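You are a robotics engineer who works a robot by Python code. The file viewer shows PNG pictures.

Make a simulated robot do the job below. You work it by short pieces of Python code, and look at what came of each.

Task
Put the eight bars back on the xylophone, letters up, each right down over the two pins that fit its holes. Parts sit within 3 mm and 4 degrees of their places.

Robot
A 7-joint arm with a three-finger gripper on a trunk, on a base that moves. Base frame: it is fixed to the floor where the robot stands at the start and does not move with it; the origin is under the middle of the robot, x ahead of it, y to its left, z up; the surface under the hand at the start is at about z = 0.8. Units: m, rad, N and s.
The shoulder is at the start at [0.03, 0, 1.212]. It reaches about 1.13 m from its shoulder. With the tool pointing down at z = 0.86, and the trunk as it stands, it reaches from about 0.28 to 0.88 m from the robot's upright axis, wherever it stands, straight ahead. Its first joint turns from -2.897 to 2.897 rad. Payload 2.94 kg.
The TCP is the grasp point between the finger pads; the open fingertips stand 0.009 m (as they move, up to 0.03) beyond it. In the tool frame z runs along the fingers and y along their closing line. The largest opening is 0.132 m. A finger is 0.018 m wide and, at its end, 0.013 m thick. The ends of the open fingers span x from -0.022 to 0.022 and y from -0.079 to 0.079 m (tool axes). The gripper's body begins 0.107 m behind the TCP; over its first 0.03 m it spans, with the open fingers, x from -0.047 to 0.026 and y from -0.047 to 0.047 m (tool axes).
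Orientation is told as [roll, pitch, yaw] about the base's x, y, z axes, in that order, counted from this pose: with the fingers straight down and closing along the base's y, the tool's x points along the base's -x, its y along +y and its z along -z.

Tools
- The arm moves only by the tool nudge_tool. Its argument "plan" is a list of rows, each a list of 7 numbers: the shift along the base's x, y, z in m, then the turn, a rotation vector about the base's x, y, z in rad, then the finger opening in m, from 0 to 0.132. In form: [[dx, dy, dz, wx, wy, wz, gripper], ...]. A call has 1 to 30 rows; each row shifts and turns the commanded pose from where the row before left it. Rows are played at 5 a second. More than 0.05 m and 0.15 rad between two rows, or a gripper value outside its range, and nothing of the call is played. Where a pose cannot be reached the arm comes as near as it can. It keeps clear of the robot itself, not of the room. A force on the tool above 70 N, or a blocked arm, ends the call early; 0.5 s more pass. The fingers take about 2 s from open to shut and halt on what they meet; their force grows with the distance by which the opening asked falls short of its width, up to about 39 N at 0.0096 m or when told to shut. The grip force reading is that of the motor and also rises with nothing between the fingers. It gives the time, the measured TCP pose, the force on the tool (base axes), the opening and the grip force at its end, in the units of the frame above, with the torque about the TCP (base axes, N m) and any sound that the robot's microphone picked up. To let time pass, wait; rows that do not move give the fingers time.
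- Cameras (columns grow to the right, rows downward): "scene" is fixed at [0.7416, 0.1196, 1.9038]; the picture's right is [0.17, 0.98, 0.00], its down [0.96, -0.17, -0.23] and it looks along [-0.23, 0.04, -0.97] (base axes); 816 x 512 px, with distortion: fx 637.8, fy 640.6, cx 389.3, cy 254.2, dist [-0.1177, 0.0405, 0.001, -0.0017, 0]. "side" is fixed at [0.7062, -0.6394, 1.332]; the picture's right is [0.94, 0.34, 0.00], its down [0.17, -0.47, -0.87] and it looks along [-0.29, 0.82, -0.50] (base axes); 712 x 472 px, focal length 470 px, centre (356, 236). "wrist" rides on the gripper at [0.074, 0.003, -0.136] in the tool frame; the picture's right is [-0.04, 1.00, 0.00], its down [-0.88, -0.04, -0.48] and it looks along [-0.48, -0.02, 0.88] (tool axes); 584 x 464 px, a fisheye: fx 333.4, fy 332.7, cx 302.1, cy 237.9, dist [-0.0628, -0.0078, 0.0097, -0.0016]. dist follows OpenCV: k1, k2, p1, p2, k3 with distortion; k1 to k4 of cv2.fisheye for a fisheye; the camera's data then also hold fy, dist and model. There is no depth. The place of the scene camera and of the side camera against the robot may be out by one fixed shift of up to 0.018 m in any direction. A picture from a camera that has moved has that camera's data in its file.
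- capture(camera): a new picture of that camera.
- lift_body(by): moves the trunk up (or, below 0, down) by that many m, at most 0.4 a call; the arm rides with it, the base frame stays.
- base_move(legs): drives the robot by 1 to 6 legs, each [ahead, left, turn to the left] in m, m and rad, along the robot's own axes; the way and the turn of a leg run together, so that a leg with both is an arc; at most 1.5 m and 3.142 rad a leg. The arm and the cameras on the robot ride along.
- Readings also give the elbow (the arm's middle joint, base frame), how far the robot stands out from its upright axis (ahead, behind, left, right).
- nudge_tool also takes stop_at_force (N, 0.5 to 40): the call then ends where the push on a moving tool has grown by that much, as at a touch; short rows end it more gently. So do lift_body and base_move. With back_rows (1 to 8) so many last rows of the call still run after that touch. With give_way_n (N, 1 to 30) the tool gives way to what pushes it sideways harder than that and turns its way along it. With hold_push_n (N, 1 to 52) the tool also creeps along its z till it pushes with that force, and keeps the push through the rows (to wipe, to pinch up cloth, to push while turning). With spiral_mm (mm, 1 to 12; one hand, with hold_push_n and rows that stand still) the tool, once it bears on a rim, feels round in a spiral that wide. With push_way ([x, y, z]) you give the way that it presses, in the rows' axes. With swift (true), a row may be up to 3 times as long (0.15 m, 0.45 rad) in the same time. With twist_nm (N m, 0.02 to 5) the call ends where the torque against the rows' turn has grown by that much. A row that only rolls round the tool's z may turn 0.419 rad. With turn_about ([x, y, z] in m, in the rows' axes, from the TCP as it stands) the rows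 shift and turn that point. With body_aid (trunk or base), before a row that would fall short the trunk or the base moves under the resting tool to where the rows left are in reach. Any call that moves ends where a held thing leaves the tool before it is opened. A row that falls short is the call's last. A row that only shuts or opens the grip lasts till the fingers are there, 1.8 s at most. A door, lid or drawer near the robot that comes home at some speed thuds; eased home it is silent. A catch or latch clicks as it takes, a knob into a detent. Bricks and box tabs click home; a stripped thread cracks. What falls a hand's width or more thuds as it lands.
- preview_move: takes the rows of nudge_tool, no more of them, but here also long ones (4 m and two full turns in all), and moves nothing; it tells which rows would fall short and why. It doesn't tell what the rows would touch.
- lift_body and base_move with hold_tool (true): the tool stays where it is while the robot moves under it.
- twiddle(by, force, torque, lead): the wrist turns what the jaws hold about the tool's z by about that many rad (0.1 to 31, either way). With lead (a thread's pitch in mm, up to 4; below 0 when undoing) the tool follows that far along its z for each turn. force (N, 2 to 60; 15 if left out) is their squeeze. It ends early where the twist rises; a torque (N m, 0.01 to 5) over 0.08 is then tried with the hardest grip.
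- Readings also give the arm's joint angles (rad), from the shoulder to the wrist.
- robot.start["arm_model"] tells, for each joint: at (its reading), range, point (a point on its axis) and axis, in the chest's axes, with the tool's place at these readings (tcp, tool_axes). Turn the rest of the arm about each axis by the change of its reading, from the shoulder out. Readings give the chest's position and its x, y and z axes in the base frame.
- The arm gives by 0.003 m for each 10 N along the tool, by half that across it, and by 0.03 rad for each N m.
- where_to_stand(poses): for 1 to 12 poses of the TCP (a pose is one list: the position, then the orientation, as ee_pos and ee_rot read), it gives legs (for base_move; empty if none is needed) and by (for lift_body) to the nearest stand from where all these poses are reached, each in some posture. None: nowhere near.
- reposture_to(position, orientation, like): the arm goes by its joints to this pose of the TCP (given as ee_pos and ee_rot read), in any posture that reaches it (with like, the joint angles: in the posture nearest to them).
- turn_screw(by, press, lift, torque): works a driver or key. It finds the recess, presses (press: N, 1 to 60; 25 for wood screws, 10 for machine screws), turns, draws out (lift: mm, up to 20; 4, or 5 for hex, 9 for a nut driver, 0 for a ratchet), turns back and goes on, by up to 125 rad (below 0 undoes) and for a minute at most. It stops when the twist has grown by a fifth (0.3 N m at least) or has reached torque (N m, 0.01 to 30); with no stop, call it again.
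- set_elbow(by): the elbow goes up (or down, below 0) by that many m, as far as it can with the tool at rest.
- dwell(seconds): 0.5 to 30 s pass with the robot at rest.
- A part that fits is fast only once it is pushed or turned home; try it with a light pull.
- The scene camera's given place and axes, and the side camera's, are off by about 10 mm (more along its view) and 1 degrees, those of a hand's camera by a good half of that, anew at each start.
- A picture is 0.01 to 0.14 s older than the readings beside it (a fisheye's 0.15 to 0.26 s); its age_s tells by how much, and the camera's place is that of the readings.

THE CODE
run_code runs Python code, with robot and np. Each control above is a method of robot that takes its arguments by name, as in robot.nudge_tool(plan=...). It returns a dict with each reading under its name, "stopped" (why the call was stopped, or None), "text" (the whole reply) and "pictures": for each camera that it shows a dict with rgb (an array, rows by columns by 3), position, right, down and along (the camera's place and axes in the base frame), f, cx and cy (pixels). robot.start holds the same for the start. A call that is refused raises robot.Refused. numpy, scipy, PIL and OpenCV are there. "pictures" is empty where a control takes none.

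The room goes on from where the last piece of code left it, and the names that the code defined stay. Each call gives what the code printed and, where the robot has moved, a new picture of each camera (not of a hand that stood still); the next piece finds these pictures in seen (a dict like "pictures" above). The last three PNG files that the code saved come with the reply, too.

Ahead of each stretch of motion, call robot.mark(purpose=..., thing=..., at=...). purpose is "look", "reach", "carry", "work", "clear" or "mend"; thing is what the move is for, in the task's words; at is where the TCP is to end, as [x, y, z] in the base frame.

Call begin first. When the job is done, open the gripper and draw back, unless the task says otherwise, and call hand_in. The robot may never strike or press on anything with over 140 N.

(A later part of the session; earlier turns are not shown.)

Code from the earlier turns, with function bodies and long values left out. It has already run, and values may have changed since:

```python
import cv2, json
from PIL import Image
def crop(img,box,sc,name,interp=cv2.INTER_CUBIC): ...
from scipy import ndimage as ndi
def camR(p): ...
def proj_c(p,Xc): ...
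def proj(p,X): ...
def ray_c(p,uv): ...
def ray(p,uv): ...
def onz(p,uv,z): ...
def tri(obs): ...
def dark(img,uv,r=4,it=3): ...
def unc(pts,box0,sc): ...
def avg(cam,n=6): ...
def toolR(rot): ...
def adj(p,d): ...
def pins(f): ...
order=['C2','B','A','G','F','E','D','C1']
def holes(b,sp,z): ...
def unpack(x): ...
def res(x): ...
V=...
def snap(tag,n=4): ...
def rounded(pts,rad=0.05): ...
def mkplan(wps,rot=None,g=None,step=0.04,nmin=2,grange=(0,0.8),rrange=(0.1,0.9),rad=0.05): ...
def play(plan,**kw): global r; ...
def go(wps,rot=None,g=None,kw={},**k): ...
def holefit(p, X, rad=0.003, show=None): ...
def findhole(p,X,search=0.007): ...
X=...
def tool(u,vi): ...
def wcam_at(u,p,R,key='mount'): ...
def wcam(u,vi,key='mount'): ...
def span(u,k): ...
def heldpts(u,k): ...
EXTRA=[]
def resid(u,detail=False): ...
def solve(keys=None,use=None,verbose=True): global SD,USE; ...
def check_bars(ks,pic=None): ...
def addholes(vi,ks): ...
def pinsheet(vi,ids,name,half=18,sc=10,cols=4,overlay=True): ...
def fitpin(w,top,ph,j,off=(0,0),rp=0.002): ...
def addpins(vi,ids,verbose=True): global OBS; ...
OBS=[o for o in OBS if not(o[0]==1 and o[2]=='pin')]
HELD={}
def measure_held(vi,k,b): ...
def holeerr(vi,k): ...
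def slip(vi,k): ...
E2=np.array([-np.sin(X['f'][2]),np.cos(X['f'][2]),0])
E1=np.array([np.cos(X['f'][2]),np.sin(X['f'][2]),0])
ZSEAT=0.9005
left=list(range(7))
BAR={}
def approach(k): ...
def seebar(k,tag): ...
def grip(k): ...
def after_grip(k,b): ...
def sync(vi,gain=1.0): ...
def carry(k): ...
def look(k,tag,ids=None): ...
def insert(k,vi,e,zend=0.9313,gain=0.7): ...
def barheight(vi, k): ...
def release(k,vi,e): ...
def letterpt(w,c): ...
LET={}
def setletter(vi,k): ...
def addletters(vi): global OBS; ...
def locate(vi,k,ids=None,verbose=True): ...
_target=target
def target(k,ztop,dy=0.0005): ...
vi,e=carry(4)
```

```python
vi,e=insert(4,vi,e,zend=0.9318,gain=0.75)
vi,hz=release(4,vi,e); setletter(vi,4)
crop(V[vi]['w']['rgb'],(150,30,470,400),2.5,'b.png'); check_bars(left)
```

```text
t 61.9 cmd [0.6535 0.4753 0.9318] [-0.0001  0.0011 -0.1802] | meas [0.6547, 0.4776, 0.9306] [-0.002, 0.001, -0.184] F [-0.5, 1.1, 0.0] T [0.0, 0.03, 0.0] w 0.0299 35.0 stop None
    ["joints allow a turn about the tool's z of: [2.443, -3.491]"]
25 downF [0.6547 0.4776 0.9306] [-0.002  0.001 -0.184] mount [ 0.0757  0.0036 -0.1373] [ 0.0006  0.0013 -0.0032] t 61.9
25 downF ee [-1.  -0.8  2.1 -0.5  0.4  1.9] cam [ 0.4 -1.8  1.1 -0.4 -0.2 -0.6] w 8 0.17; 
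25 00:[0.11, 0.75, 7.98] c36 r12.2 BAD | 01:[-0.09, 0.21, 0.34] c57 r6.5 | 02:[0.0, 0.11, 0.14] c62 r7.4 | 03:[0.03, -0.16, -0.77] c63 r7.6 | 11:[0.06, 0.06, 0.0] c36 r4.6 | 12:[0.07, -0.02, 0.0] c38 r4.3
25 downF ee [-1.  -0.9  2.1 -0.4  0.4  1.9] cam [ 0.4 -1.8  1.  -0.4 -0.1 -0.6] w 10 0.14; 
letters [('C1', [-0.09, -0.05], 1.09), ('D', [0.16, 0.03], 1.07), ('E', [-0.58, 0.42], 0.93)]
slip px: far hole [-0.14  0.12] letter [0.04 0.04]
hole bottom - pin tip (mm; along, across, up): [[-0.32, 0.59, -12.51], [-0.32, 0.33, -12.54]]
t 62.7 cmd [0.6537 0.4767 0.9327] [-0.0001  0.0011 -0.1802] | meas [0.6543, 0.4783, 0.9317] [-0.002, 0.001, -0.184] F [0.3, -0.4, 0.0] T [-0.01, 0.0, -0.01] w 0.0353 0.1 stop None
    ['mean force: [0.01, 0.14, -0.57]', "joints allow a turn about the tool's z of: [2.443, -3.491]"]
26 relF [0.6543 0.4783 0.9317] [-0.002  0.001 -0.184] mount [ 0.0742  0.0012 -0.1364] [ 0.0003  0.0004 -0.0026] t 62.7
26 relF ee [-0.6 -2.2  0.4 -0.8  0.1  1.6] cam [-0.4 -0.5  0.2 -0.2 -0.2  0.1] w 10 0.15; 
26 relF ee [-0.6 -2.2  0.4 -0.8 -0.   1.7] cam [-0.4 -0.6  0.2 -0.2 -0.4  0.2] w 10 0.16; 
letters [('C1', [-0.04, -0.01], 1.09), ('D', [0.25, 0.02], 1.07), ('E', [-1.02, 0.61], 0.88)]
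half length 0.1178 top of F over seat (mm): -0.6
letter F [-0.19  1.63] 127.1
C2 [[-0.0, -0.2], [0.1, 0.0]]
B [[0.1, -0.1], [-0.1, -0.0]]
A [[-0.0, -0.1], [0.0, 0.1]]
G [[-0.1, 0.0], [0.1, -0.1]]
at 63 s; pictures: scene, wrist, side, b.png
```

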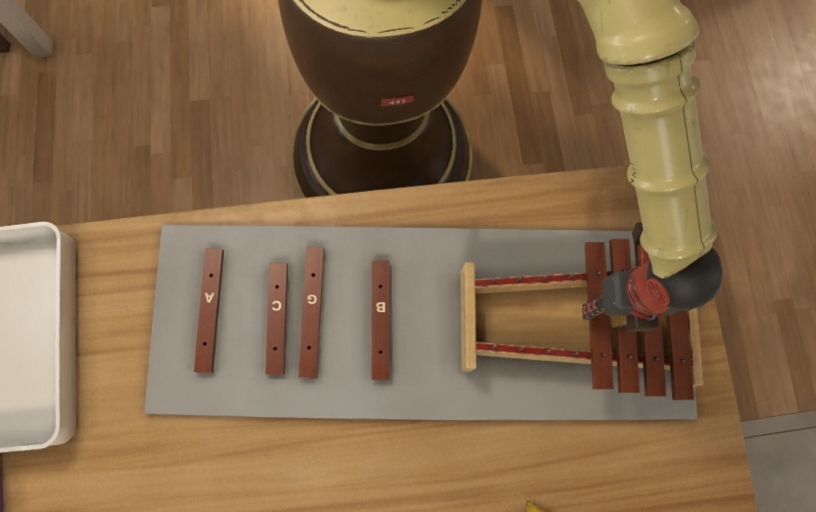

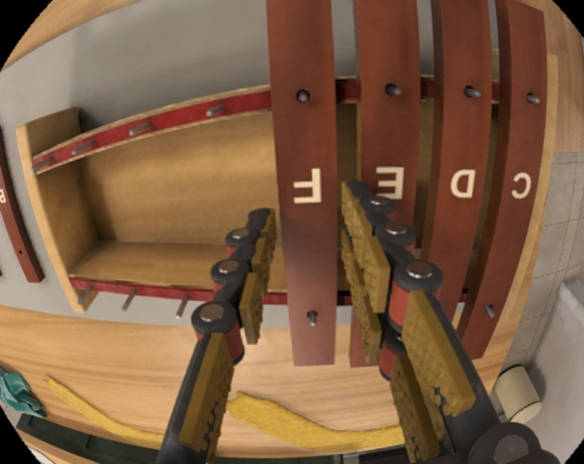

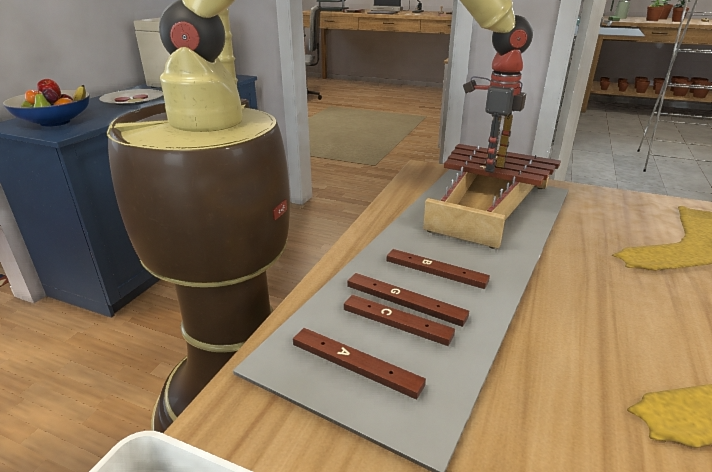

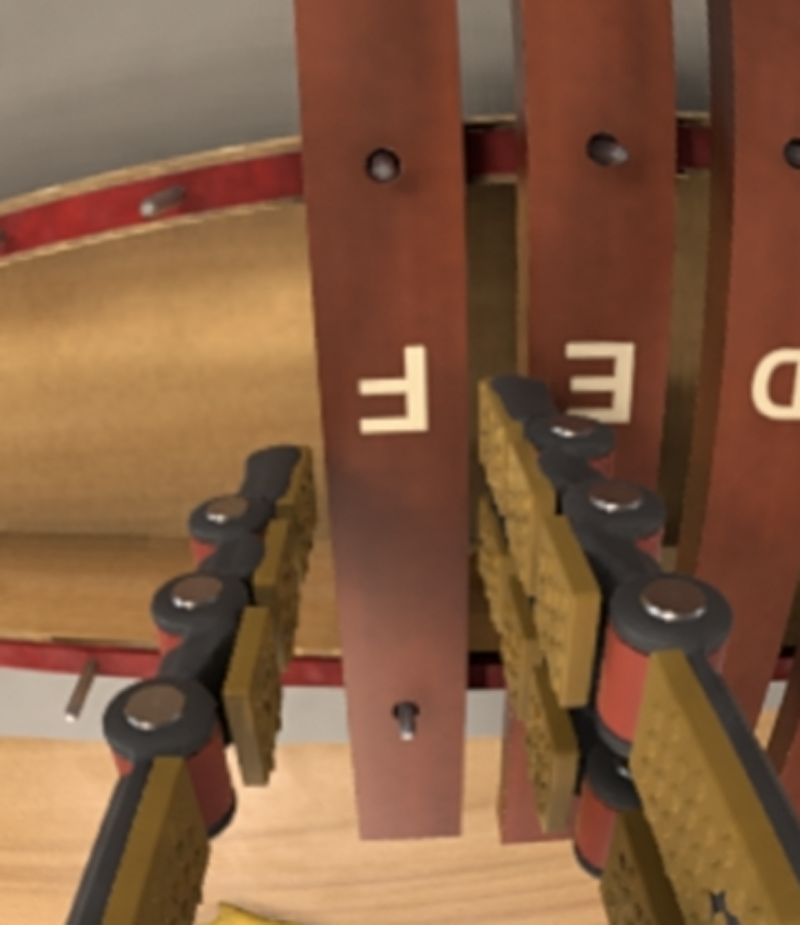

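```python
def target(k,ztop,dy=0.0): return _target(k,ztop,dy)
approach(3); grip(3); vi,e=carry(3)
crop(V[vi]['w']['rgb'],(201,50,401,150),5,'b.png')
```

```text
t 67.0 cmd [0.5575 0.0177 0.866 ] [ 0.      0.     -0.1998] | meas [0.5573, 0.0191, 0.8644] [-0.001, -0.001, -0.2] F [0.0, 0.1, -0.3] T [0.02, -0.01, -0.01] w 0.0467 0.0 stop None
    ["joints allow a turn about the tool's z of: [3.142, -2.793]"]
27 aboveG [0.5573 0.0191 0.8644] [-0.001 -0.001 -0.2  ] mount [ 0.0745  0.0035 -0.1363] [ 0.0026 -0.0006 -0.0026] t 67.0
27 [('C2', 0, 3.1, [-0.5, 2.0]), ('B', 0, 3.06, [-0.5, 1.2]), ('B', 1, 2.92, [-0.8, 1.3]), ('A', 0, 2.91, [-0.3, 2.6]), ('A', 1, 2.88, [-0.7, 2.6]), ('G', 0, 2.98, [-0.5, 1.6]), ('G', 1, 3.15, [-0.7, 1.7])]
27 aboveG ee [ 0.4 -1.6  0.7 -0.7  1.5  0.2] cam [ 0.7 -2.1  0.7  0.2 -1.3 -0.8] w 7 0.08; 
bar [ 0.5575  0.0177 -0.1992] [-0.      0.      0.0006]
t 68.3 cmd [0.5575 0.0177 0.8457] [ 0.      0.     -0.1992] | meas [0.5567, 0.019, 0.846] [-0.001, -0.001, -0.2] F [-0.2, 0.0, -0.7] T [-0.01, -0.02, -0.03] w 0.0467 0.1 stop None
    ["joints allow a turn about the tool's z of: [3.142, -2.793]"]
t 69.5 cmd [0.5575 0.0177 0.8457] [ 0.      0.     -0.1992] | meas [0.5567, 0.0185, 0.8464] [-0.001, 0.001, -0.2] F [0.0, 0.4, 0.5] T [-0.03, -0.05, 0.04] w 0.0301 36.8 stop None
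    ['mean force: [0.13, 0.17, -0.04]', "joints allow a turn about the tool's z of: [3.142, -2.793]"]
28 gripG [0.5567 0.0185 0.8464] [-0.001  0.001 -0.2  ] mount [ 0.074   0.0051 -0.1357] [ 0.0013 -0.0015 -0.0018] t 69.5
28 [('C2', 0, 3.12, [-0.4, -0.6]), ('B', 0, 3.13, [-0.2, 0.0]), ('B', 1, 3.07, [0.3, -0.1]), ('A', 0, 2.93, [-0.5, -0.8]), ('A', 1, 2.84, [-0.1, -0.9])]
28 gripG ee [ 0.4  0.4 -0.5 -0.7  0.8  0.1] cam [-0.1 -1.6  0.1  1.  -0.8  0.3] w 5 0.05; 
held G [-0.0007 -0.0003  0.024 ] [ 0.0019 -0.0017  0.0002] span 0.1238 0.1236
t 73.7 cmd [0.6456 0.434  0.9498] [-0.0019  0.0017 -0.1803] | meas [0.6466, 0.4333, 0.9496] [0.0, 0.001, -0.183] F [-0.4, 0.4, -1.5] T [0.0, 0.0, -0.01] w 0.0301 36.6 stop None
    ["joints allow a turn about the tool's z of: [2.443, -3.491]"]
29 hoverG [0.6466 0.4333 0.9496] [ 0.     0.001 -0.183] mount [ 0.0749  0.0027 -0.1366] [-0.0004  0.001  -0.0007] t 73.7
29 hoverG ee [-0.9  0.2  0.   0.1 -0.7  0. ] cam [-0.3  0.3 -0.4 -0.6 -0.  -0. ] w 11 0.25; 
29 00:[0.02, 0.02, 0.29] c61 r8.0 | 01:[0.05, 0.11, 0.49] c64 r7.7 | 02:[-0.08, -0.06, 0.26] c65 r9.6 | 10:[-0.88, 0.98, 0.0] c40 r12.4 BAD | 11:[-0.47, 0.54, 0.0] c47 r4.9
29 hoverG ee [-0.9  0.2  0.   0.1 -0.7  0. ] cam [-0.3  0.3 -0.4 -0.6 -0.  -0.1] w 11 0.25; 
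letters [('C1', [0.04, 0.01], 1.11), ('D', [0.22, -0.04], 1.09), ('E', [0.02, -0.15], 1.07), ('F', [-0.08, 0.38], 0.98)]
slip px: far hole [-0.19 -0.03] letter [0.14 0.09]
hole bottom - pin tip (mm; along, across, up): [[0.2, -0.2, 3.74], [0.2, -0.54, 3.91]]
at 74 s; pictures: scene, wrist, side, b.png
```

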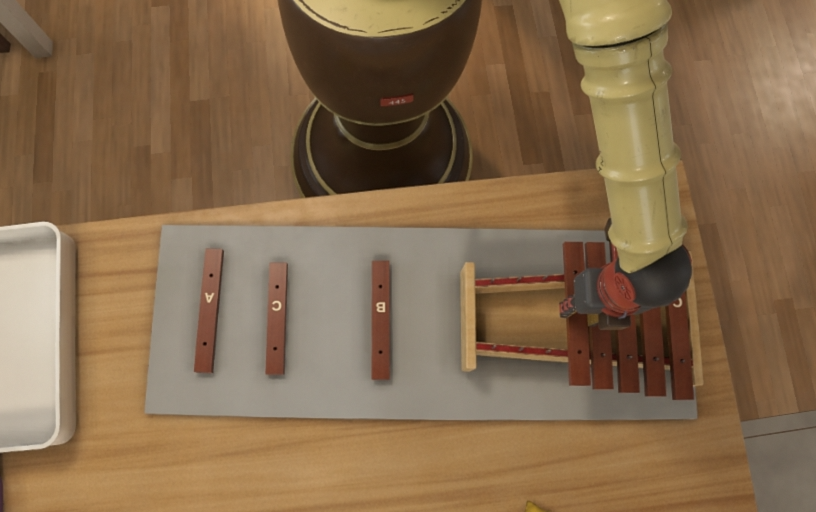

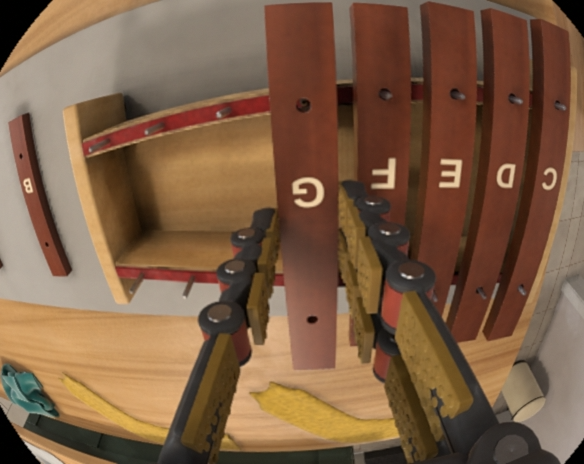

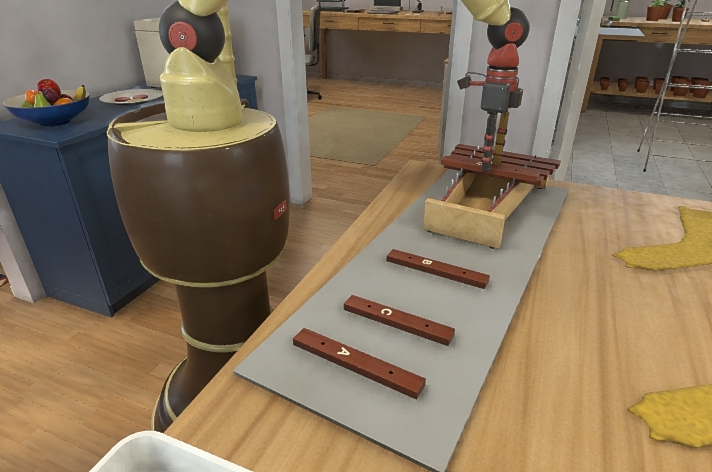

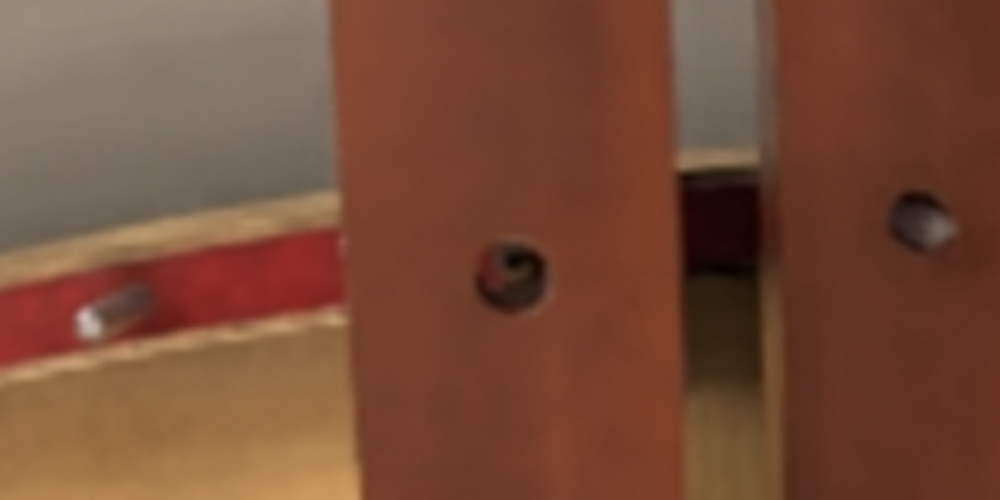

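```python
vi,e=insert(3,vi,e-[0,0.4,0],zend=0.9318,gain=0.8)
vi,hz=release(3,vi,e); setletter(vi,3)
check_bars(left)
```

```text
t 75.1 cmd [0.6456 0.4346 0.9318] [-0.0019  0.0017 -0.1803] | meas [0.6465, 0.4351, 0.9308] [0.0, 0.001, -0.183] F [-1.1, 0.1, -1.1] T [-0.01, 0.0, 0.02] w 0.0301 36.5 stop None
    ["joints allow a turn about the tool's z of: [2.443, -3.491]"]
30 downG [0.6465 0.4351 0.9308] [ 0.     0.001 -0.183] mount [ 0.0745  0.0023 -0.1374] [ 0.0005 -0.0008 -0.0014] t 75.1
30 downG ee [-0.6 -1.6  2.2 -0.8  0.4 -0.3] cam [-0.2 -0.9  1.   0.2 -0.2 -0.2] w 9 0.2; 
30 00:[-0.03, 0.27, 0.6] c58 r9.8 | 01:[0.07, 0.2, 0.19] c67 r8.7 | 02:[-0.01, -0.12, -0.71] c62 r8.6 | 10:[-0.66, 0.59, 0.0] c39 r14.2 BAD | 11:[-0.55, 0.62, 0.0] c42 r4.7
30 downG ee [-0.6 -1.6  2.3 -1.2 -0.  -0.4] cam [-0.2 -0.8  1.1 -0.1 -0.6 -0.2] w 10 0.22; 
letters [('C1', [0.03, 0.08], 1.11), ('D', [0.02, 0.05], 1.08), ('E', [-0.15, -0.05], 1.07), ('F', [-0.63, 0.66], 0.92)]
slip px: far hole [-0.34  0.13] letter [0.13 0.12]
hole bottom - pin tip (mm; along, across, up): [[0.35, -0.22, -12.8], [0.35, -0.6, -12.69]]
t 75.9 cmd [0.6459 0.4335 0.9331] [-0.0019  0.0017 -0.1803] | meas [0.647, 0.4349, 0.9311] [-0.002, 0.001, -0.183] F [0.6, 0.1, 0.0] T [0.05, 0.0, 0.01] w 0.0353 0.1 stop None
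    ['mean force: [0.01, -0.11, -0.42]', "joints allow a turn about the tool's z of: [2.443, -3.491]"]
31 relG [0.647  0.4349 0.9311] [-0.002  0.001 -0.183] mount [ 0.0762  0.0026 -0.1375] [-0.0004  0.0004 -0.0006] t 75.9
31 relG ee [-1.3 -1.   1.  -0.7 -0.4 -0.3] cam [ 0.7 -0.9 -0.3 -0.9  0.2 -0.1] w 10 0.31; 
31 relG ee [-1.3 -1.   1.  -0.7 -0.5 -0.3] cam [ 0.7 -0.9 -0.3 -0.9  0.1 -0.1] w 10 0.3; 
letters [('C1', [0.04, 0.14], 1.11), ('D', [0.07, 0.12], 1.08), ('E', [-0.11, -0.02], 1.07), ('F', [-1.1, 1.05], 0.86)]
half length 0.1122 top of G over seat (mm): -0.4
letter G [0.11 0.71] 119.0
C2 [[-0.0, -0.2], [0.1, 0.0]]
B [[0.1, -0.0], [-0.1, -0.0]]
A [[-0.0, -0.1], [0.1, 0.1]]
at 76 s; pictures: scene, wrist, side
```

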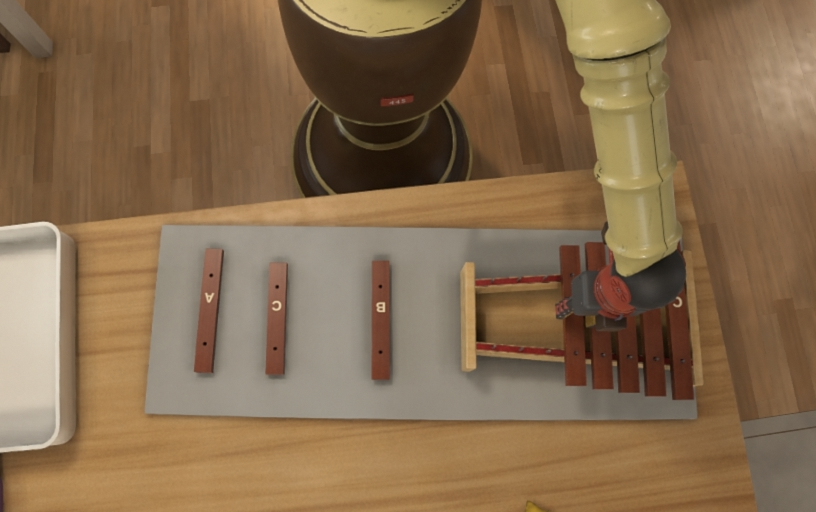

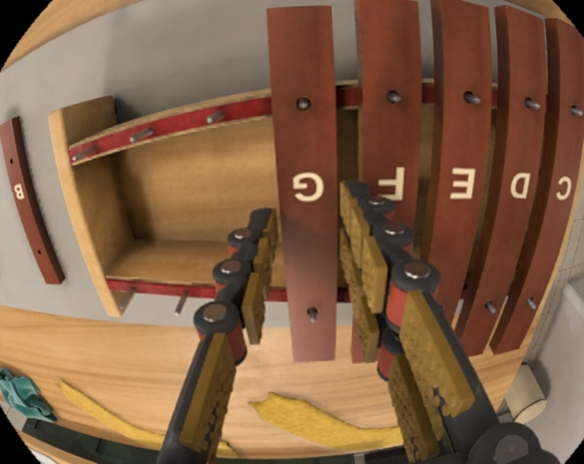

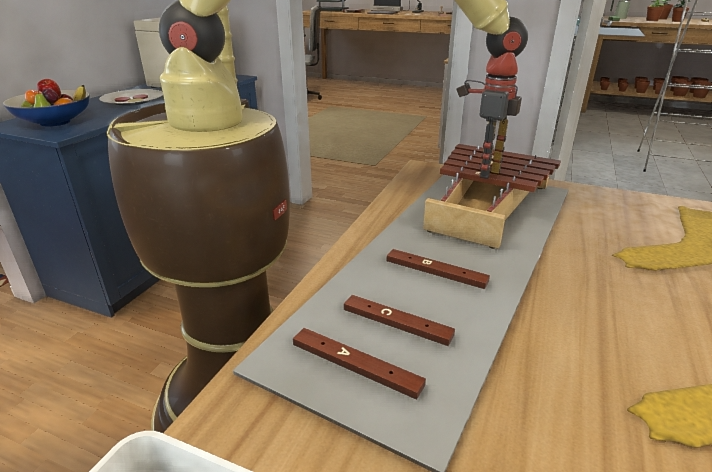

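```python
def after_grip(k,b):
    left.remove(k); vi=seebar(k,'grip'); measure_held(vi,k,b); uv=np.array(HELD[k]['uv'])
    EXTRA.append(lambda u:(np.linalg.norm(np.diff(onz(wcam(u,vi),uv,u['zb'][0]),axis=0))-span(u,k)-0.0002)/0.0001)
    try: solve(keys=['v%d'%vi],use=[vi],verbose=False)
    finally: EXTRA.clear()
    measure_held(vi,k,b); BAR[k]=b; sync(vi)
approach(2); grip(2); vi,e=carry(2)
crop(V[vi]['w']['rgb'],(201,60,401,160),5,'b.png')
```

```text
t 80.7 cmd [ 0.5256 -0.1562  0.866 ] [ 0.      0.     -0.2018] | meas [0.5259, -0.1554, 0.8667] [-0.001, 0.0, -0.2] F [0.2, 0.5, 0.2] T [0.0, 0.0, 0.0] w 0.0444 0.0 stop None
    ["joints allow a turn about the tool's z of: [3.316, -2.443]"]
32 aboveA [ 0.5259 -0.1554  0.8667] [-0.001  0.    -0.2  ] mount [ 0.0754  0.0033 -0.1351] [ 0.0029 -0.0009 -0.0025] t 80.7
32 [('C2', 0, 3.15, [0.6, 1.2]), ('C2', 1, 3.02, [1.6, 1.3]), ('A', 0, 3.17, [0.4, 0.4]), ('A', 1, 3.18, [1.6, 0.5])]
32 aboveA ee [-0.3 -0.5 -1.2 -0.2  1.9 -1.1] cam [ 1.  -0.9  0.1  0.8 -1.3 -1.9] w 4 0.15; 
bar [ 0.5256 -0.1561 -0.1994] [0.0001 0.0001 0.0024]
t 82.0 cmd [ 0.5256 -0.1561  0.8457] [ 0.      0.     -0.1994] | meas [0.5264, -0.1542, 0.8442] [-0.001, 0.0, -0.201] F [0.4, 0.3, 0.1] T [-0.01, 0.02, -0.01] w 0.0444 0.1 stop None
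    ["joints allow a turn about the tool's z of: [3.316, -2.443]"]
t 83.0 cmd [ 0.5256 -0.1561  0.8457] [ 0.      0.     -0.1994] | meas [0.5259, -0.1566, 0.8463] [-0.001, 0.001, -0.201] F [0.0, -0.6, 1.1] T [0.0, 0.02, -0.01] w 0.03 31.1 stop None
    ['mean force: [-0.05, 0.27, -0.05]', "joints allow a turn about the tool's z of: [3.316, -2.443]"]
33 gripA [ 0.5259 -0.1566  0.8463] [-0.001  0.001 -0.201] mount [ 0.0738  0.0036 -0.1353] [ 0.0011  0.0006 -0.0018] t 83.0
33 [('C2', 0, 3.13, [-0.1, 0.3]), ('C2', 1, 3.0, [0.8, 0.5])]
33 gripA ee [ 0.4  0.3 -0.9  0.   0.9 -0.1] cam [-0.1 -0.3  0.1 -0.1 -0.1 -0.9] w 2 0.09; 
held A [ 0.0006 -0.0002  0.0234] [ 0.0012 -0.0019  0.0008] span 0.1175 0.1173
33 gripA ee [ 0.4  0.2 -0.9  0.   1.  -0.1] cam [-0.1 -0.4  0.1 -0.1 -0.1 -0.9] w 2 0.1; 
held A [ 0.0006 -0.0002  0.0234] [ 0.0012 -0.0019  0.0008] span 0.1175 0.1173
t 87.5 cmd [0.6392 0.3914 0.9493] [-0.0012  0.0019 -0.1809] | meas [0.6405, 0.3927, 0.9494] [0.0, 0.002, -0.175] F [-0.3, 0.1, -1.0] T [0.03, 0.0, 0.02] w 0.03 33.7 stop None
    ["joints allow a turn about the tool's z of: [2.443, -3.316]"]
34 hoverA [0.6405 0.3927 0.9494] [ 0.     0.002 -0.175] mount [ 0.0749  0.0018 -0.1373] [ 0.0024  0.002  -0.    ] t 87.5
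34 hoverA ee [-1.6 -0.4  0.4  2.   0.9 -0.7] cam [-0.5  0.4 -0.5 -0.5 -0.9 -0.7] w 8 0.24; 
34 00:[0.09, -0.42, -0.93] c66 r8.5 | 01:[0.04, -0.03, -0.47] c59 r8.5 | 10:[-0.57, 0.53, 0.0] c45 r12.4 BAD
34 hoverA ee [-1.6 -0.4  0.4  2.   0.9 -0.7] cam [-0.5  0.4 -0.5 -0.5 -0.9 -0.7] w 8 0.24; 
letters [('D', [0.16, -0.1], 1.11), ('E', [-0.25, -0.16], 1.07), ('F', [-0.11, -0.08], 1.05), ('G', [0.02, 0.27], 1.02)]
slip px: far hole [-0.3  -0.01] letter [0.04 0.12]
hole bottom - pin tip (mm; along, across, up): [[-0.45, 0.73, 4.61], [-0.45, 1.34, 4.45]]
at 88 s; pictures: scene, wrist, side, b.png
```

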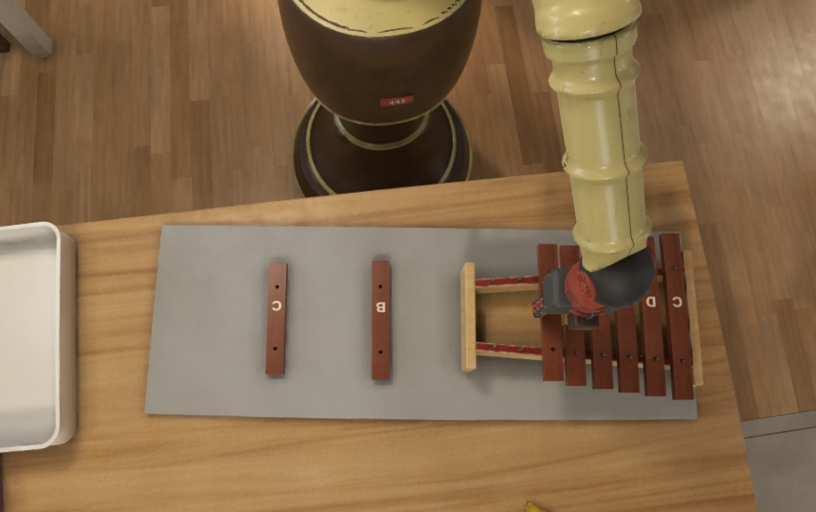

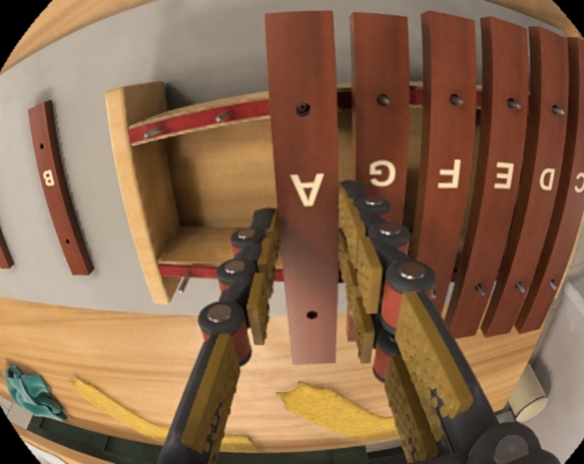

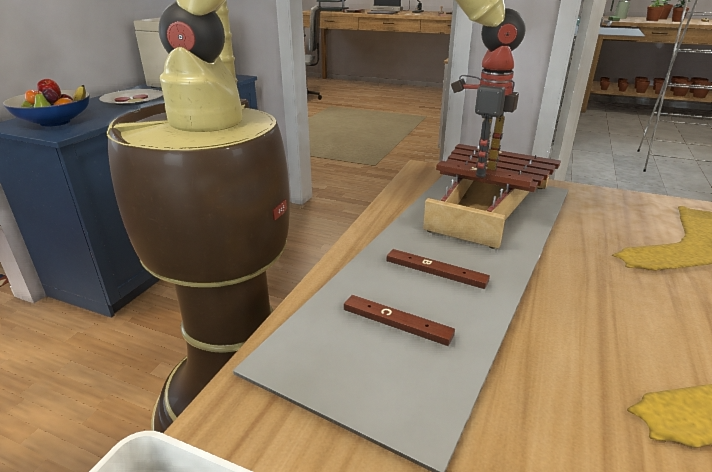

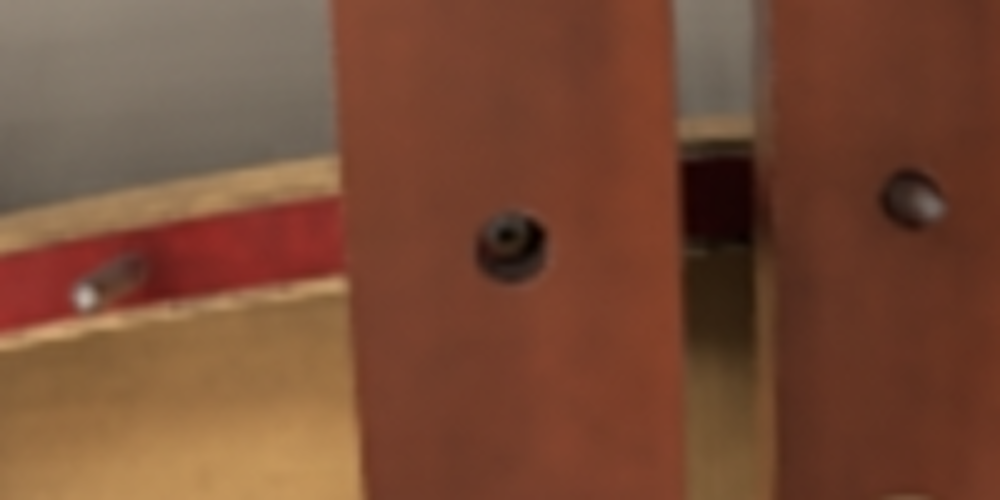

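```python
vi,e=insert(2,vi,e-[0,0.3,0],zend=0.9315,gain=0.8)
vi,hz=release(2,vi,e); setletter(vi,2)
check_bars(left)
```

```text
t 88.9 cmd [0.6394 0.3907 0.9315] [-0.0012  0.0019 -0.183 ] | meas [0.6395, 0.3914, 0.9306] [0.0, 0.002, -0.175] F [-0.2, -0.3, -1.7] T [0.01, -0.02, 0.01] w 0.03 34.3 stop None
    ["joints allow a turn about the tool's z of: [2.443, -3.316]"]
35 downA [0.6395 0.3914 0.9306] [ 0.     0.002 -0.175] mount [ 0.0749  0.0027 -0.1367] [0.0002 0.001  0.002 ] t 88.9
35 downA ee [-0.8 -0.8  1.5  1.  -0.1 -1. ] cam [-0.1 -0.7  1.1 -1.   0.2  1.2] w 7 0.17; 
35 00:[0.04, 0.09, 0.21] c65 r7.8 | 01:[-0.0, -0.12, -0.92] c64 r8.3 | 10:[-0.26, 0.51, 0.0] c43 r9.5 BAD
35 downA ee [-0.8 -0.8  1.5  1.  -0.1 -1. ] cam [-0.1 -0.7  1.1 -1.   0.2  1.3] w 7 0.16; 
letters [('D', [0.22, -0.02], 1.1), ('E', [-0.13, -0.07], 1.07), ('F', [-0.05, -0.01], 1.06), ('G', [-0.08, 0.32], 0.99)]
slip px: far hole None letter [0.04 0.13]
hole bottom - pin tip (mm; along, across, up): [[-0.34, -1.06, -13.15], [-0.34, -0.48, -13.17]]
t 89.7 cmd [0.6387 0.3906 0.9321] [-0.0012  0.0019 -0.183 ] | meas [0.6399, 0.3914, 0.9307] [0.0, 0.004, -0.181] F [-1.0, 0.1, 0.0] T [0.0, -0.02, 0.0] w 0.0351 0.1 stop None
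    ['mean force: [0.23, 0.07, -0.29]', "joints allow a turn about the tool's z of: [2.443, -3.316]"]
36 relA [0.6399 0.3914 0.9307] [ 0.     0.004 -0.181] mount [ 0.0741  0.0045 -0.1369] [-0.0008 -0.0013  0.0012] t 89.7
36 relA ee [-0.1 -0.6  1.1 -0.5 -0.4 -1.3] cam [-0.6 -2.   0.5  0.   0.5  1.4] w 7 0.14; 
36 relA ee [-0.1 -0.6  1.1 -0.5 -0.4 -1.3] cam [-0.6 -2.   0.5  0.   0.5  1.4] w 7 0.15; 
letters [('D', [0.19, 0.01], 1.1), ('E', [-0.14, -0.04], 1.07), ('F', [-0.04, -0.04], 1.07), ('G', [-0.2, 0.22], 0.98)]
half length 0.1055 top of A over seat (mm): 0.7
letter A [0.51 0.1 ] 117.3
C2 [[-0.0, -0.2], [0.2, 0.0]]
B [[0.1, -0.0], [-0.1, -0.1]]
at 90 s; pictures: scene, wrist, side
```

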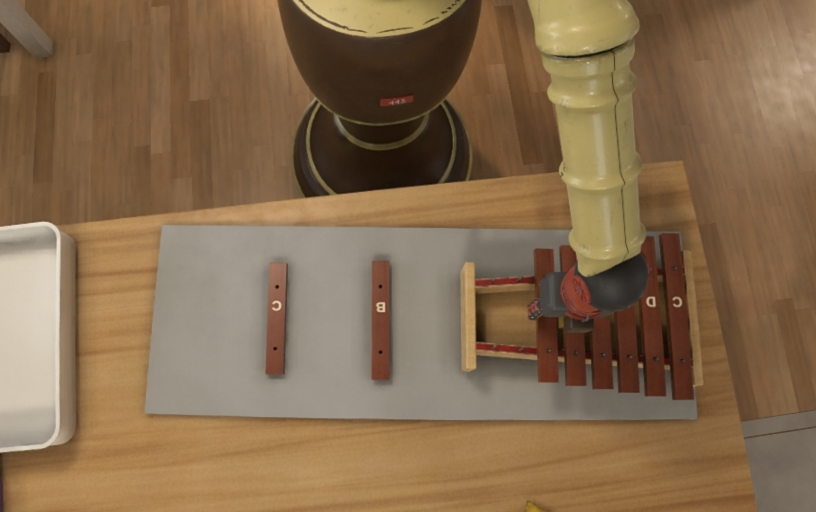

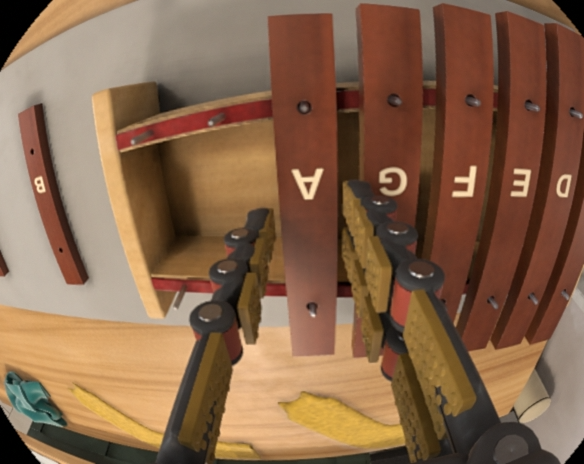

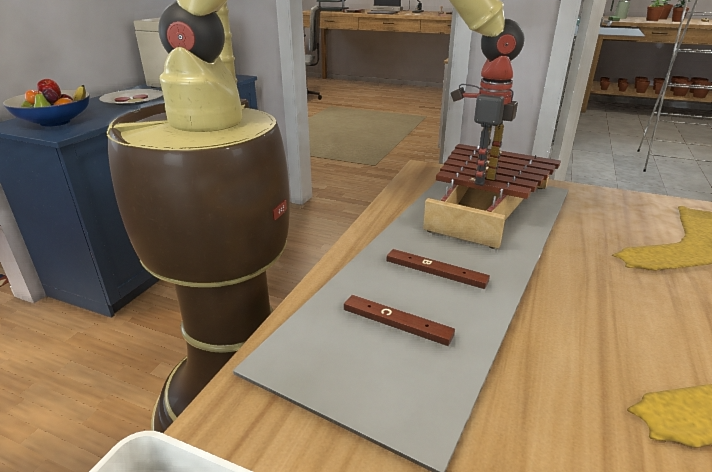

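```python
approach(1); grip(1); vi,e=carry(1)
crop(V[vi]['w']['rgb'],(201,65,401,165),5,'b.png')
```

```text
t 93.1 cmd [0.5906 0.1314 0.866 ] [ 0.      0.     -0.1639] | meas [0.5899, 0.1322, 0.8637] [-0.002, 0.0, -0.166] F [0.6, 0.4, -0.4] T [0.02, 0.0, 0.02] w 0.0458 0.2 stop None
    ["joints allow a turn about the tool's z of: [2.967, -2.967]"]
37 aboveB [0.5899 0.1322 0.8637] [-0.002  0.    -0.166] mount [ 0.0733  0.004  -0.1382] [ 0.0011  0.0003 -0.0001] t 93.1
37 [('C2', 0, 2.93, [0.6, 3.0]), ('C2', 1, 2.86, [-0.3, 3.2]), ('B', 0, 2.95, [-0.1, 1.5]), ('B', 1, 3.12, [-0.9, 1.8])]
37 aboveB ee [-0.1 -1.5  1.4 -0.   0.8 -1.6] cam [-1.1 -2.3 -0.5 -0.6 -0.1 -0.8] w 4 0.06; 
bar [ 0.5905  0.1314 -0.1641] [-0.      0.     -0.0001]
t 94.5 cmd [0.5905 0.1314 0.8457] [ 0.      0.     -0.1641] | meas [0.5913, 0.1335, 0.8458] [-0.002, 0.0, -0.166] F [-0.2, 0.0, -0.6] T [0.0, -0.01, -0.02] w 0.0458 0.1 stop None
    ["joints allow a turn about the tool's z of: [2.967, -2.967]"]
t 95.9 cmd [0.5905 0.1314 0.8457] [ 0.      0.     -0.1641] | meas [0.5906, 0.1348, 0.8456] [-0.004, 0.001, -0.158] F [0.3, 0.2, 0.9] T [0.02, 0.03, -0.03] w 0.0302 35.0 stop None
    ['mean force: [-0.03, 0.04, -0.14]', "joints allow a turn about the tool's z of: [2.967, -2.967]"]
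38 gripB [0.5906 0.1348 0.8456] [-0.004  0.001 -0.158] mount [ 0.0748  0.0009 -0.1362] [0.0004 0.0014 0.0021] t 95.9
38 [('C2', 0, 2.98, [0.2, 2.0]), ('C2', 1, 2.91, [0.4, 1.9])]
38 gripB ee [-0.1 -2.3  0.   1.2  0.  -0.9] cam [ 0.8 -0.5  0.  -1.3  0.2  1.3] w 2 0.06; 
held B [-0.0002 -0.0003  0.0237] [ 0.0029 -0.0012 -0.0019] span 0.1112 0.111
38 gripB ee [-0.1 -2.2  0.1  1.3 -0.  -0.9] cam [ 0.8 -0.5  0.1 -1.2  0.2  1.3] w 2 0.07; 
held B [-0.0003 -0.0003  0.0237] [ 0.0027 -0.0012 -0.0019] span 0.1112 0.111
t 99.1 cmd [0.6306 0.3493 0.9496] [-0.0027  0.0012 -0.1782] | meas [0.6309, 0.3494, 0.9496] [-0.002, 0.002, -0.178] F [0.4, 0.5, -1.4] T [-0.03, 0.0, 0.0] w 0.0302 34.4 stop None
    ["joints allow a turn about the tool's z of: [2.618, -3.316]"]
39 hoverB [0.6309 0.3494 0.9496] [-0.002  0.002 -0.178] mount [ 0.0743  0.0032 -0.1375] [ 0.0001 -0.0019 -0.0025] t 99.1
39 hoverB ee [ 0.1 -0.   0.2 -1.1  0.3  0.1] cam [ 0.1 -0.1 -1.   1.5 -0.3 -0.2] w 6 0.13; 
39 00:[-0.01, -0.1, -0.41] c68 r9.0
39 hoverB ee [ 0.1 -0.   0.2 -1.1  0.3  0.1] cam [ 0.1 -0.1 -1.   1.5 -0.3 -0.2] w 6 0.12; 
letters [('E', [0.03, -0.09], 1.08), ('F', [-0.1, -0.02], 1.07), ('G', [0.04, -0.06], 1.09), ('A', [0.06, 0.18], 1.01)]
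slip px: far hole [-0.22 -0.05] letter [0.06 0.05]
hole bottom - pin tip (mm; along, across, up): [[0.27, 0.08, 4.29], [0.27, 0.11, 4.19]]
at 99 s; pictures: scene, wrist, side, b.png
```

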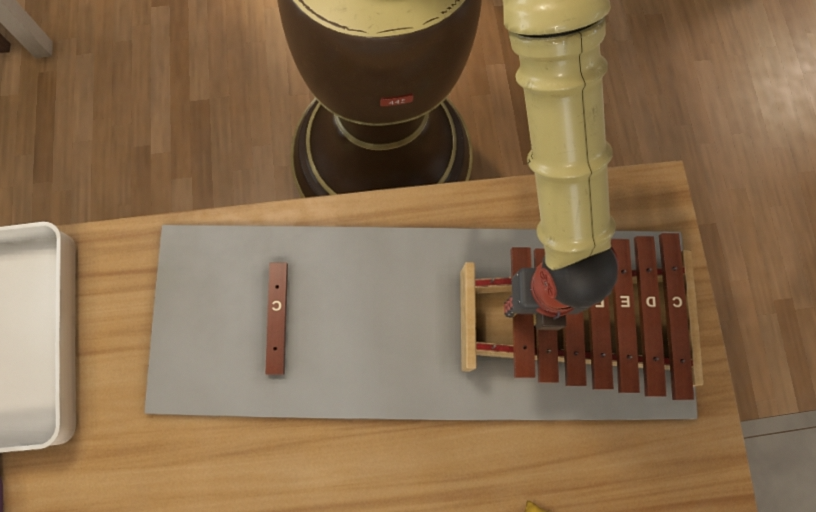

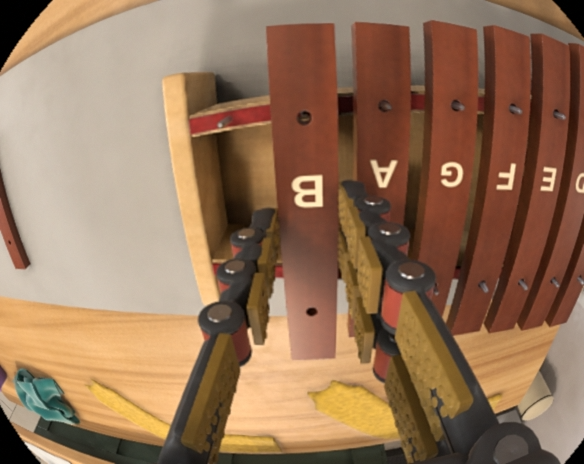

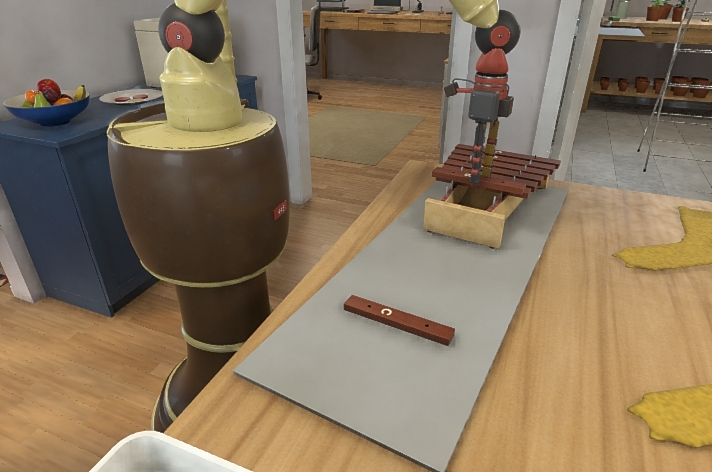

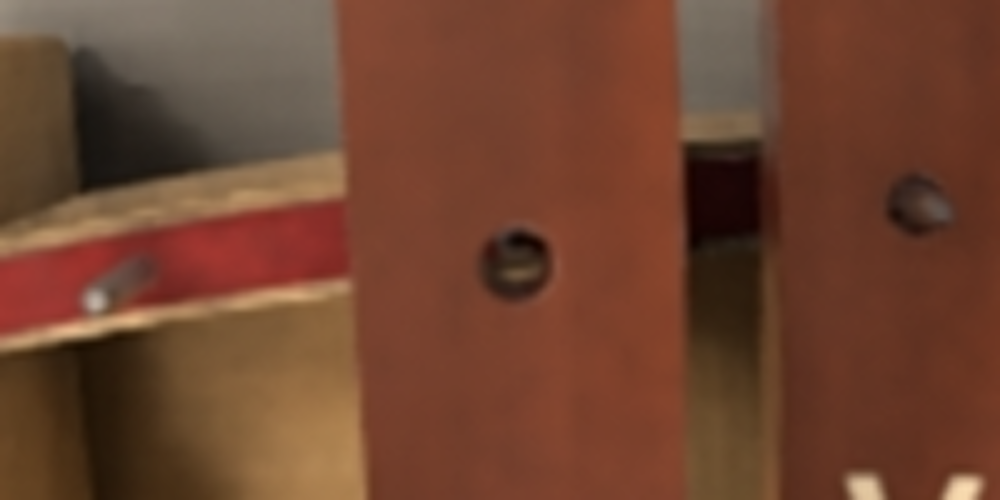

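```python
vi,e=insert(1,vi,e-[0,0.5,0],zend=0.9315,gain=0.8)
vi,hz=release(1,vi,e); setletter(vi,1)
check_bars(left)
```

```text
t 100.6 cmd [0.6305 0.3497 0.9315] [-0.0027  0.0012 -0.1782] | meas [0.6308, 0.3511, 0.931] [-0.002, 0.002, -0.178] F [-0.5, 0.0, -1.0] T [0.05, 0.02, -0.02] w 0.0302 35.0 stop None
    ["joints allow a turn about the tool's z of: [2.618, -3.316]"]
40 downB [0.6308 0.3511 0.931 ] [-0.002  0.002 -0.178] mount [ 0.0748  0.0024 -0.1377] [ 0.0008 -0.0019 -0.0009] t 100.6
40 downB ee [-0.2 -1.7  0.5 -1.   0.6 -0.4] cam [ 0.6 -1.1 -0.9  0.6 -0.5  0.7] w 5 0.19; 
40 00:[0.02, -0.1, -0.94] c61 r9.2
40 downB ee [-0.2 -1.7  0.5 -1.1  0.6 -0.3] cam [ 0.6 -1.1 -0.8  0.6 -0.5  0.7] w 5 0.15; 
letters [('E', [0.08, -0.01], 1.07), ('F', [-0.05, 0.1], 1.07), ('G', [-0.01, -0.0], 1.08), ('A', [-0.25, 0.32], 1.0)]
slip px: far hole None letter [0.04 0.05]
hole bottom - pin tip (mm; along, across, up): [[-0.11, 0.01, -13.96], [-0.11, -0.01, -14.1]]
t 101.4 cmd [0.6306 0.3494 0.9315] [-0.0027  0.0012 -0.1782] | meas [0.6306, 0.3514, 0.9306] [-0.004, 0.004, -0.178] F [0.4, -0.8, 0.0] T [-0.03, 0.01, 0.01] w 0.0352 0.0 stop None
    ['mean force: [0.1, 0.15, -0.33]', "joints allow a turn about the tool's z of: [2.618, -3.316]"]
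41 relB [0.6306 0.3514 0.9306] [-0.004  0.004 -0.178] mount [ 0.0749  0.0022 -0.1376] [-0.0003 -0.0011 -0.0006] t 101.4
41 relB ee [-0.4 -1.9  1.1 -0.8 -0.1 -0.2] cam [ 0.4 -1.2 -0.3  0.3  0.1  0.8] w 5 0.07; 
41 relB ee [-0.4 -1.9  1.1 -0.8 -0.1 -0.1] cam [ 0.4 -1.2 -0.3  0.2  0.1  0.9] w 5 0.11; 
letters [('E', [0.01, -0.01], 1.06), ('F', [-0.01, 0.03], 1.07), ('G', [0.05, -0.03], 1.07), ('A', [-0.81, 0.21], 0.92)]
half length 0.1005 top of B over seat (mm): -1.1
letter B [-0.73  0.77] 158.9
C2 [[-0.0, -0.1], [0.1, 0.0]]
at 101 s; pictures: scene, wrist, side
```

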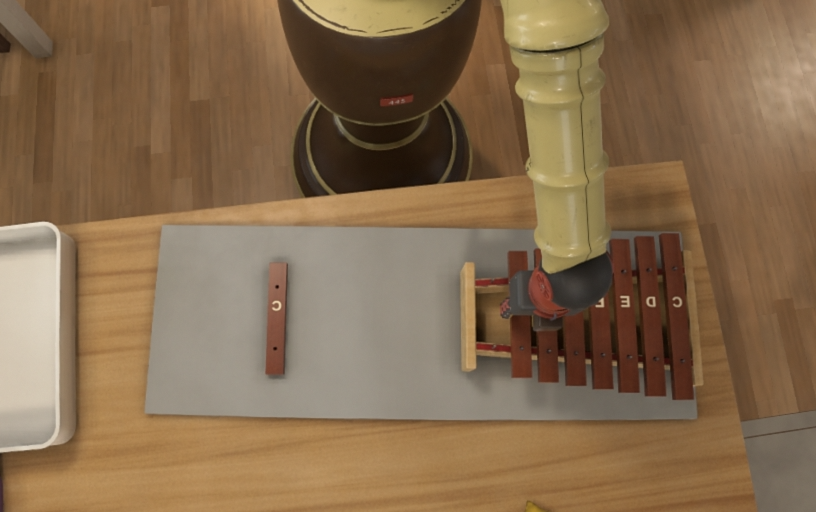

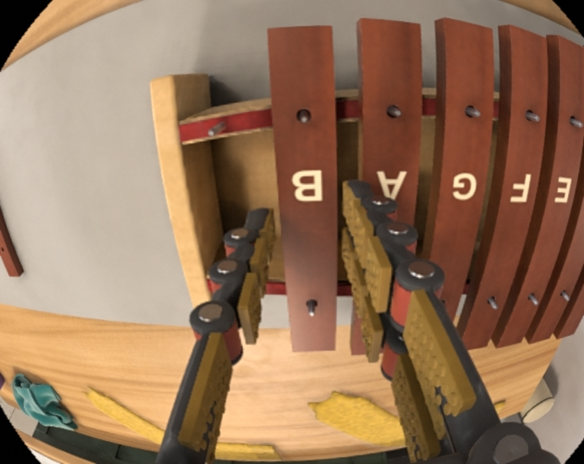

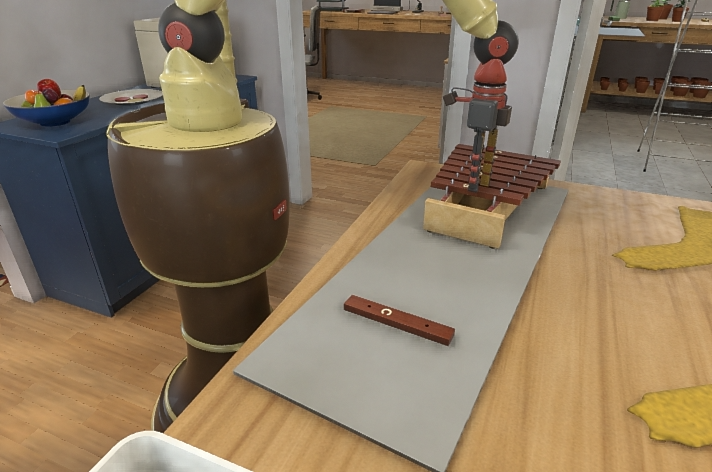

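```python
approach(0); grip(0); vi,e=carry(0)
w=wcam(X,vi); im=cv2.resize(w['rgb'][95:155,265:345],None,fx=10,fy=10,interpolation=cv2.INTER_CUBIC); im=np.clip(im*1.6,0,255).astype(np.uint8)
q=(proj(w,pins(X['f'])[0,0]-[0,0,0.002])[0]-(265,95)+.5)*10; cv2.circle(im,(int(q[0]),int(q[1])),40,(0,255,0),1); Image.fromarray(im).save('b.png')
```

```text
t 105.3 cmd [ 0.5586 -0.0424  0.866 ] [ 0.     0.    -0.165] | meas [0.5597, -0.0403, 0.8644] [0.004, 0.002, -0.167] F [0.1, -0.9, 0.0] T [0.02, -0.01, -0.02] w 0.0439 0.0 stop None
    ["joints allow a turn about the tool's z of: [3.316, -2.618]"]
42 aboveC2 [ 0.5597 -0.0403  0.8644] [ 0.004  0.002 -0.167] mount [ 0.0725  0.0033 -0.1372] [ 0.0012 -0.0013  0.0015] t 105.3
42 [('C2', 0, 3.03, [0.3, 1.5]), ('C2', 1, 3.24, [0.2, 1.7])]
42 aboveC2 ee [-0.4 -1.6  0.3 -0.2  0.8 -1.8] cam [-1.9 -1.5 -0.6 -0.2 -0.3  1.2] w 2 0.03; 
bar [ 0.5586 -0.0424 -0.1647] [0.     0.     0.0003]
t 106.7 cmd [ 0.5586 -0.0424  0.8457] [ 0.      0.     -0.1647] | meas [0.5579, -0.042, 0.8462] [0.006, 0.002, -0.169] F [0.1, 0.5, -0.3] T [0.01, -0.01, 0.02] w 0.0439 0.1 stop None
    ["joints allow a turn about the tool's z of: [3.316, -2.618]"]
t 107.8 cmd [ 0.5586 -0.0424  0.8457] [ 0.      0.     -0.1647] | meas [0.5579, -0.0424, 0.8462] [0.007, 0.0, -0.161] F [0.1, -0.7, -0.5] T [0.02, -0.01, 0.02] w 0.03 34.9 stop None
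    ['mean force: [0.0, 0.03, 0.06]', "joints allow a turn about the tool's z of: [3.316, -2.618]"]
43 gripC2 [ 0.5579 -0.0424  0.8462] [ 0.007  0.    -0.161] mount [ 0.0729  0.0032 -0.1371] [ 0.0008 -0.0008 -0.0009] t 107.8
43 []
43 gripC2 ee [ 0.6 -0.   0.4 -0.4  0.5 -0.3] cam [-0.6  0.  -0.4  0.4 -0.3  0.3] 
held C2 [-0.0004 -0.0002  0.0246] [-0.0066 -0.0004 -0.0006] span 0.105 0.1047
43 gripC2 ee [ 0.6 -0.   0.3 -0.3  0.5 -0.3] cam [-0.6  0.  -0.5  0.4 -0.3  0.3] 
held C2 [-0.0003 -0.0002  0.0245] [-0.0066 -0.0005 -0.0006] span 0.1049 0.1047
t 111.5 cmd [0.6228 0.3068 0.9504] [ 0.0066  0.0005 -0.1794] | meas [0.6237, 0.3066, 0.9499] [0.005, 0.0, -0.179] F [-0.5, -0.3, 0.1] T [-0.01, -0.04, -0.04] w 0.03 34.8 stop None
    ["joints allow a turn about the tool's z of: [2.618, -3.316]"]
44 hoverC2 [0.6237 0.3066 0.9499] [ 0.005  0.    -0.179] mount [ 0.0744  0.0038 -0.1364] [ 0.0025 -0.0006 -0.0017] t 111.5
44 hoverC2 ee [-1.   0.5  0.8  0.   1.4 -0.1] cam [-0.7 -0.4  0.8  0.6 -1.3 -0.4] w 4 0.18; 
44 
44 hoverC2 ee [-1.   0.5  0.8  0.   1.4 -0.1] cam [-0.7 -0.4  0.8  0.6 -1.3 -0.3] w 4 0.18; 
letters [('F', [-0.09, -0.16], 1.08), ('G', [-0.05, -0.11], 1.1), ('A', [-0.05, -0.09], 1.08), ('B', [0.19, 0.17], 1.01)]
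slip px: far hole [-0.22 -0.04] letter [0.09 0.03]
hole bottom - pin tip (mm; along, across, up): [[-0.17, 0.21, 4.35], [-0.17, 0.25, 4.26]]
at 112 s; pictures: scene, wrist, side, b.png
```

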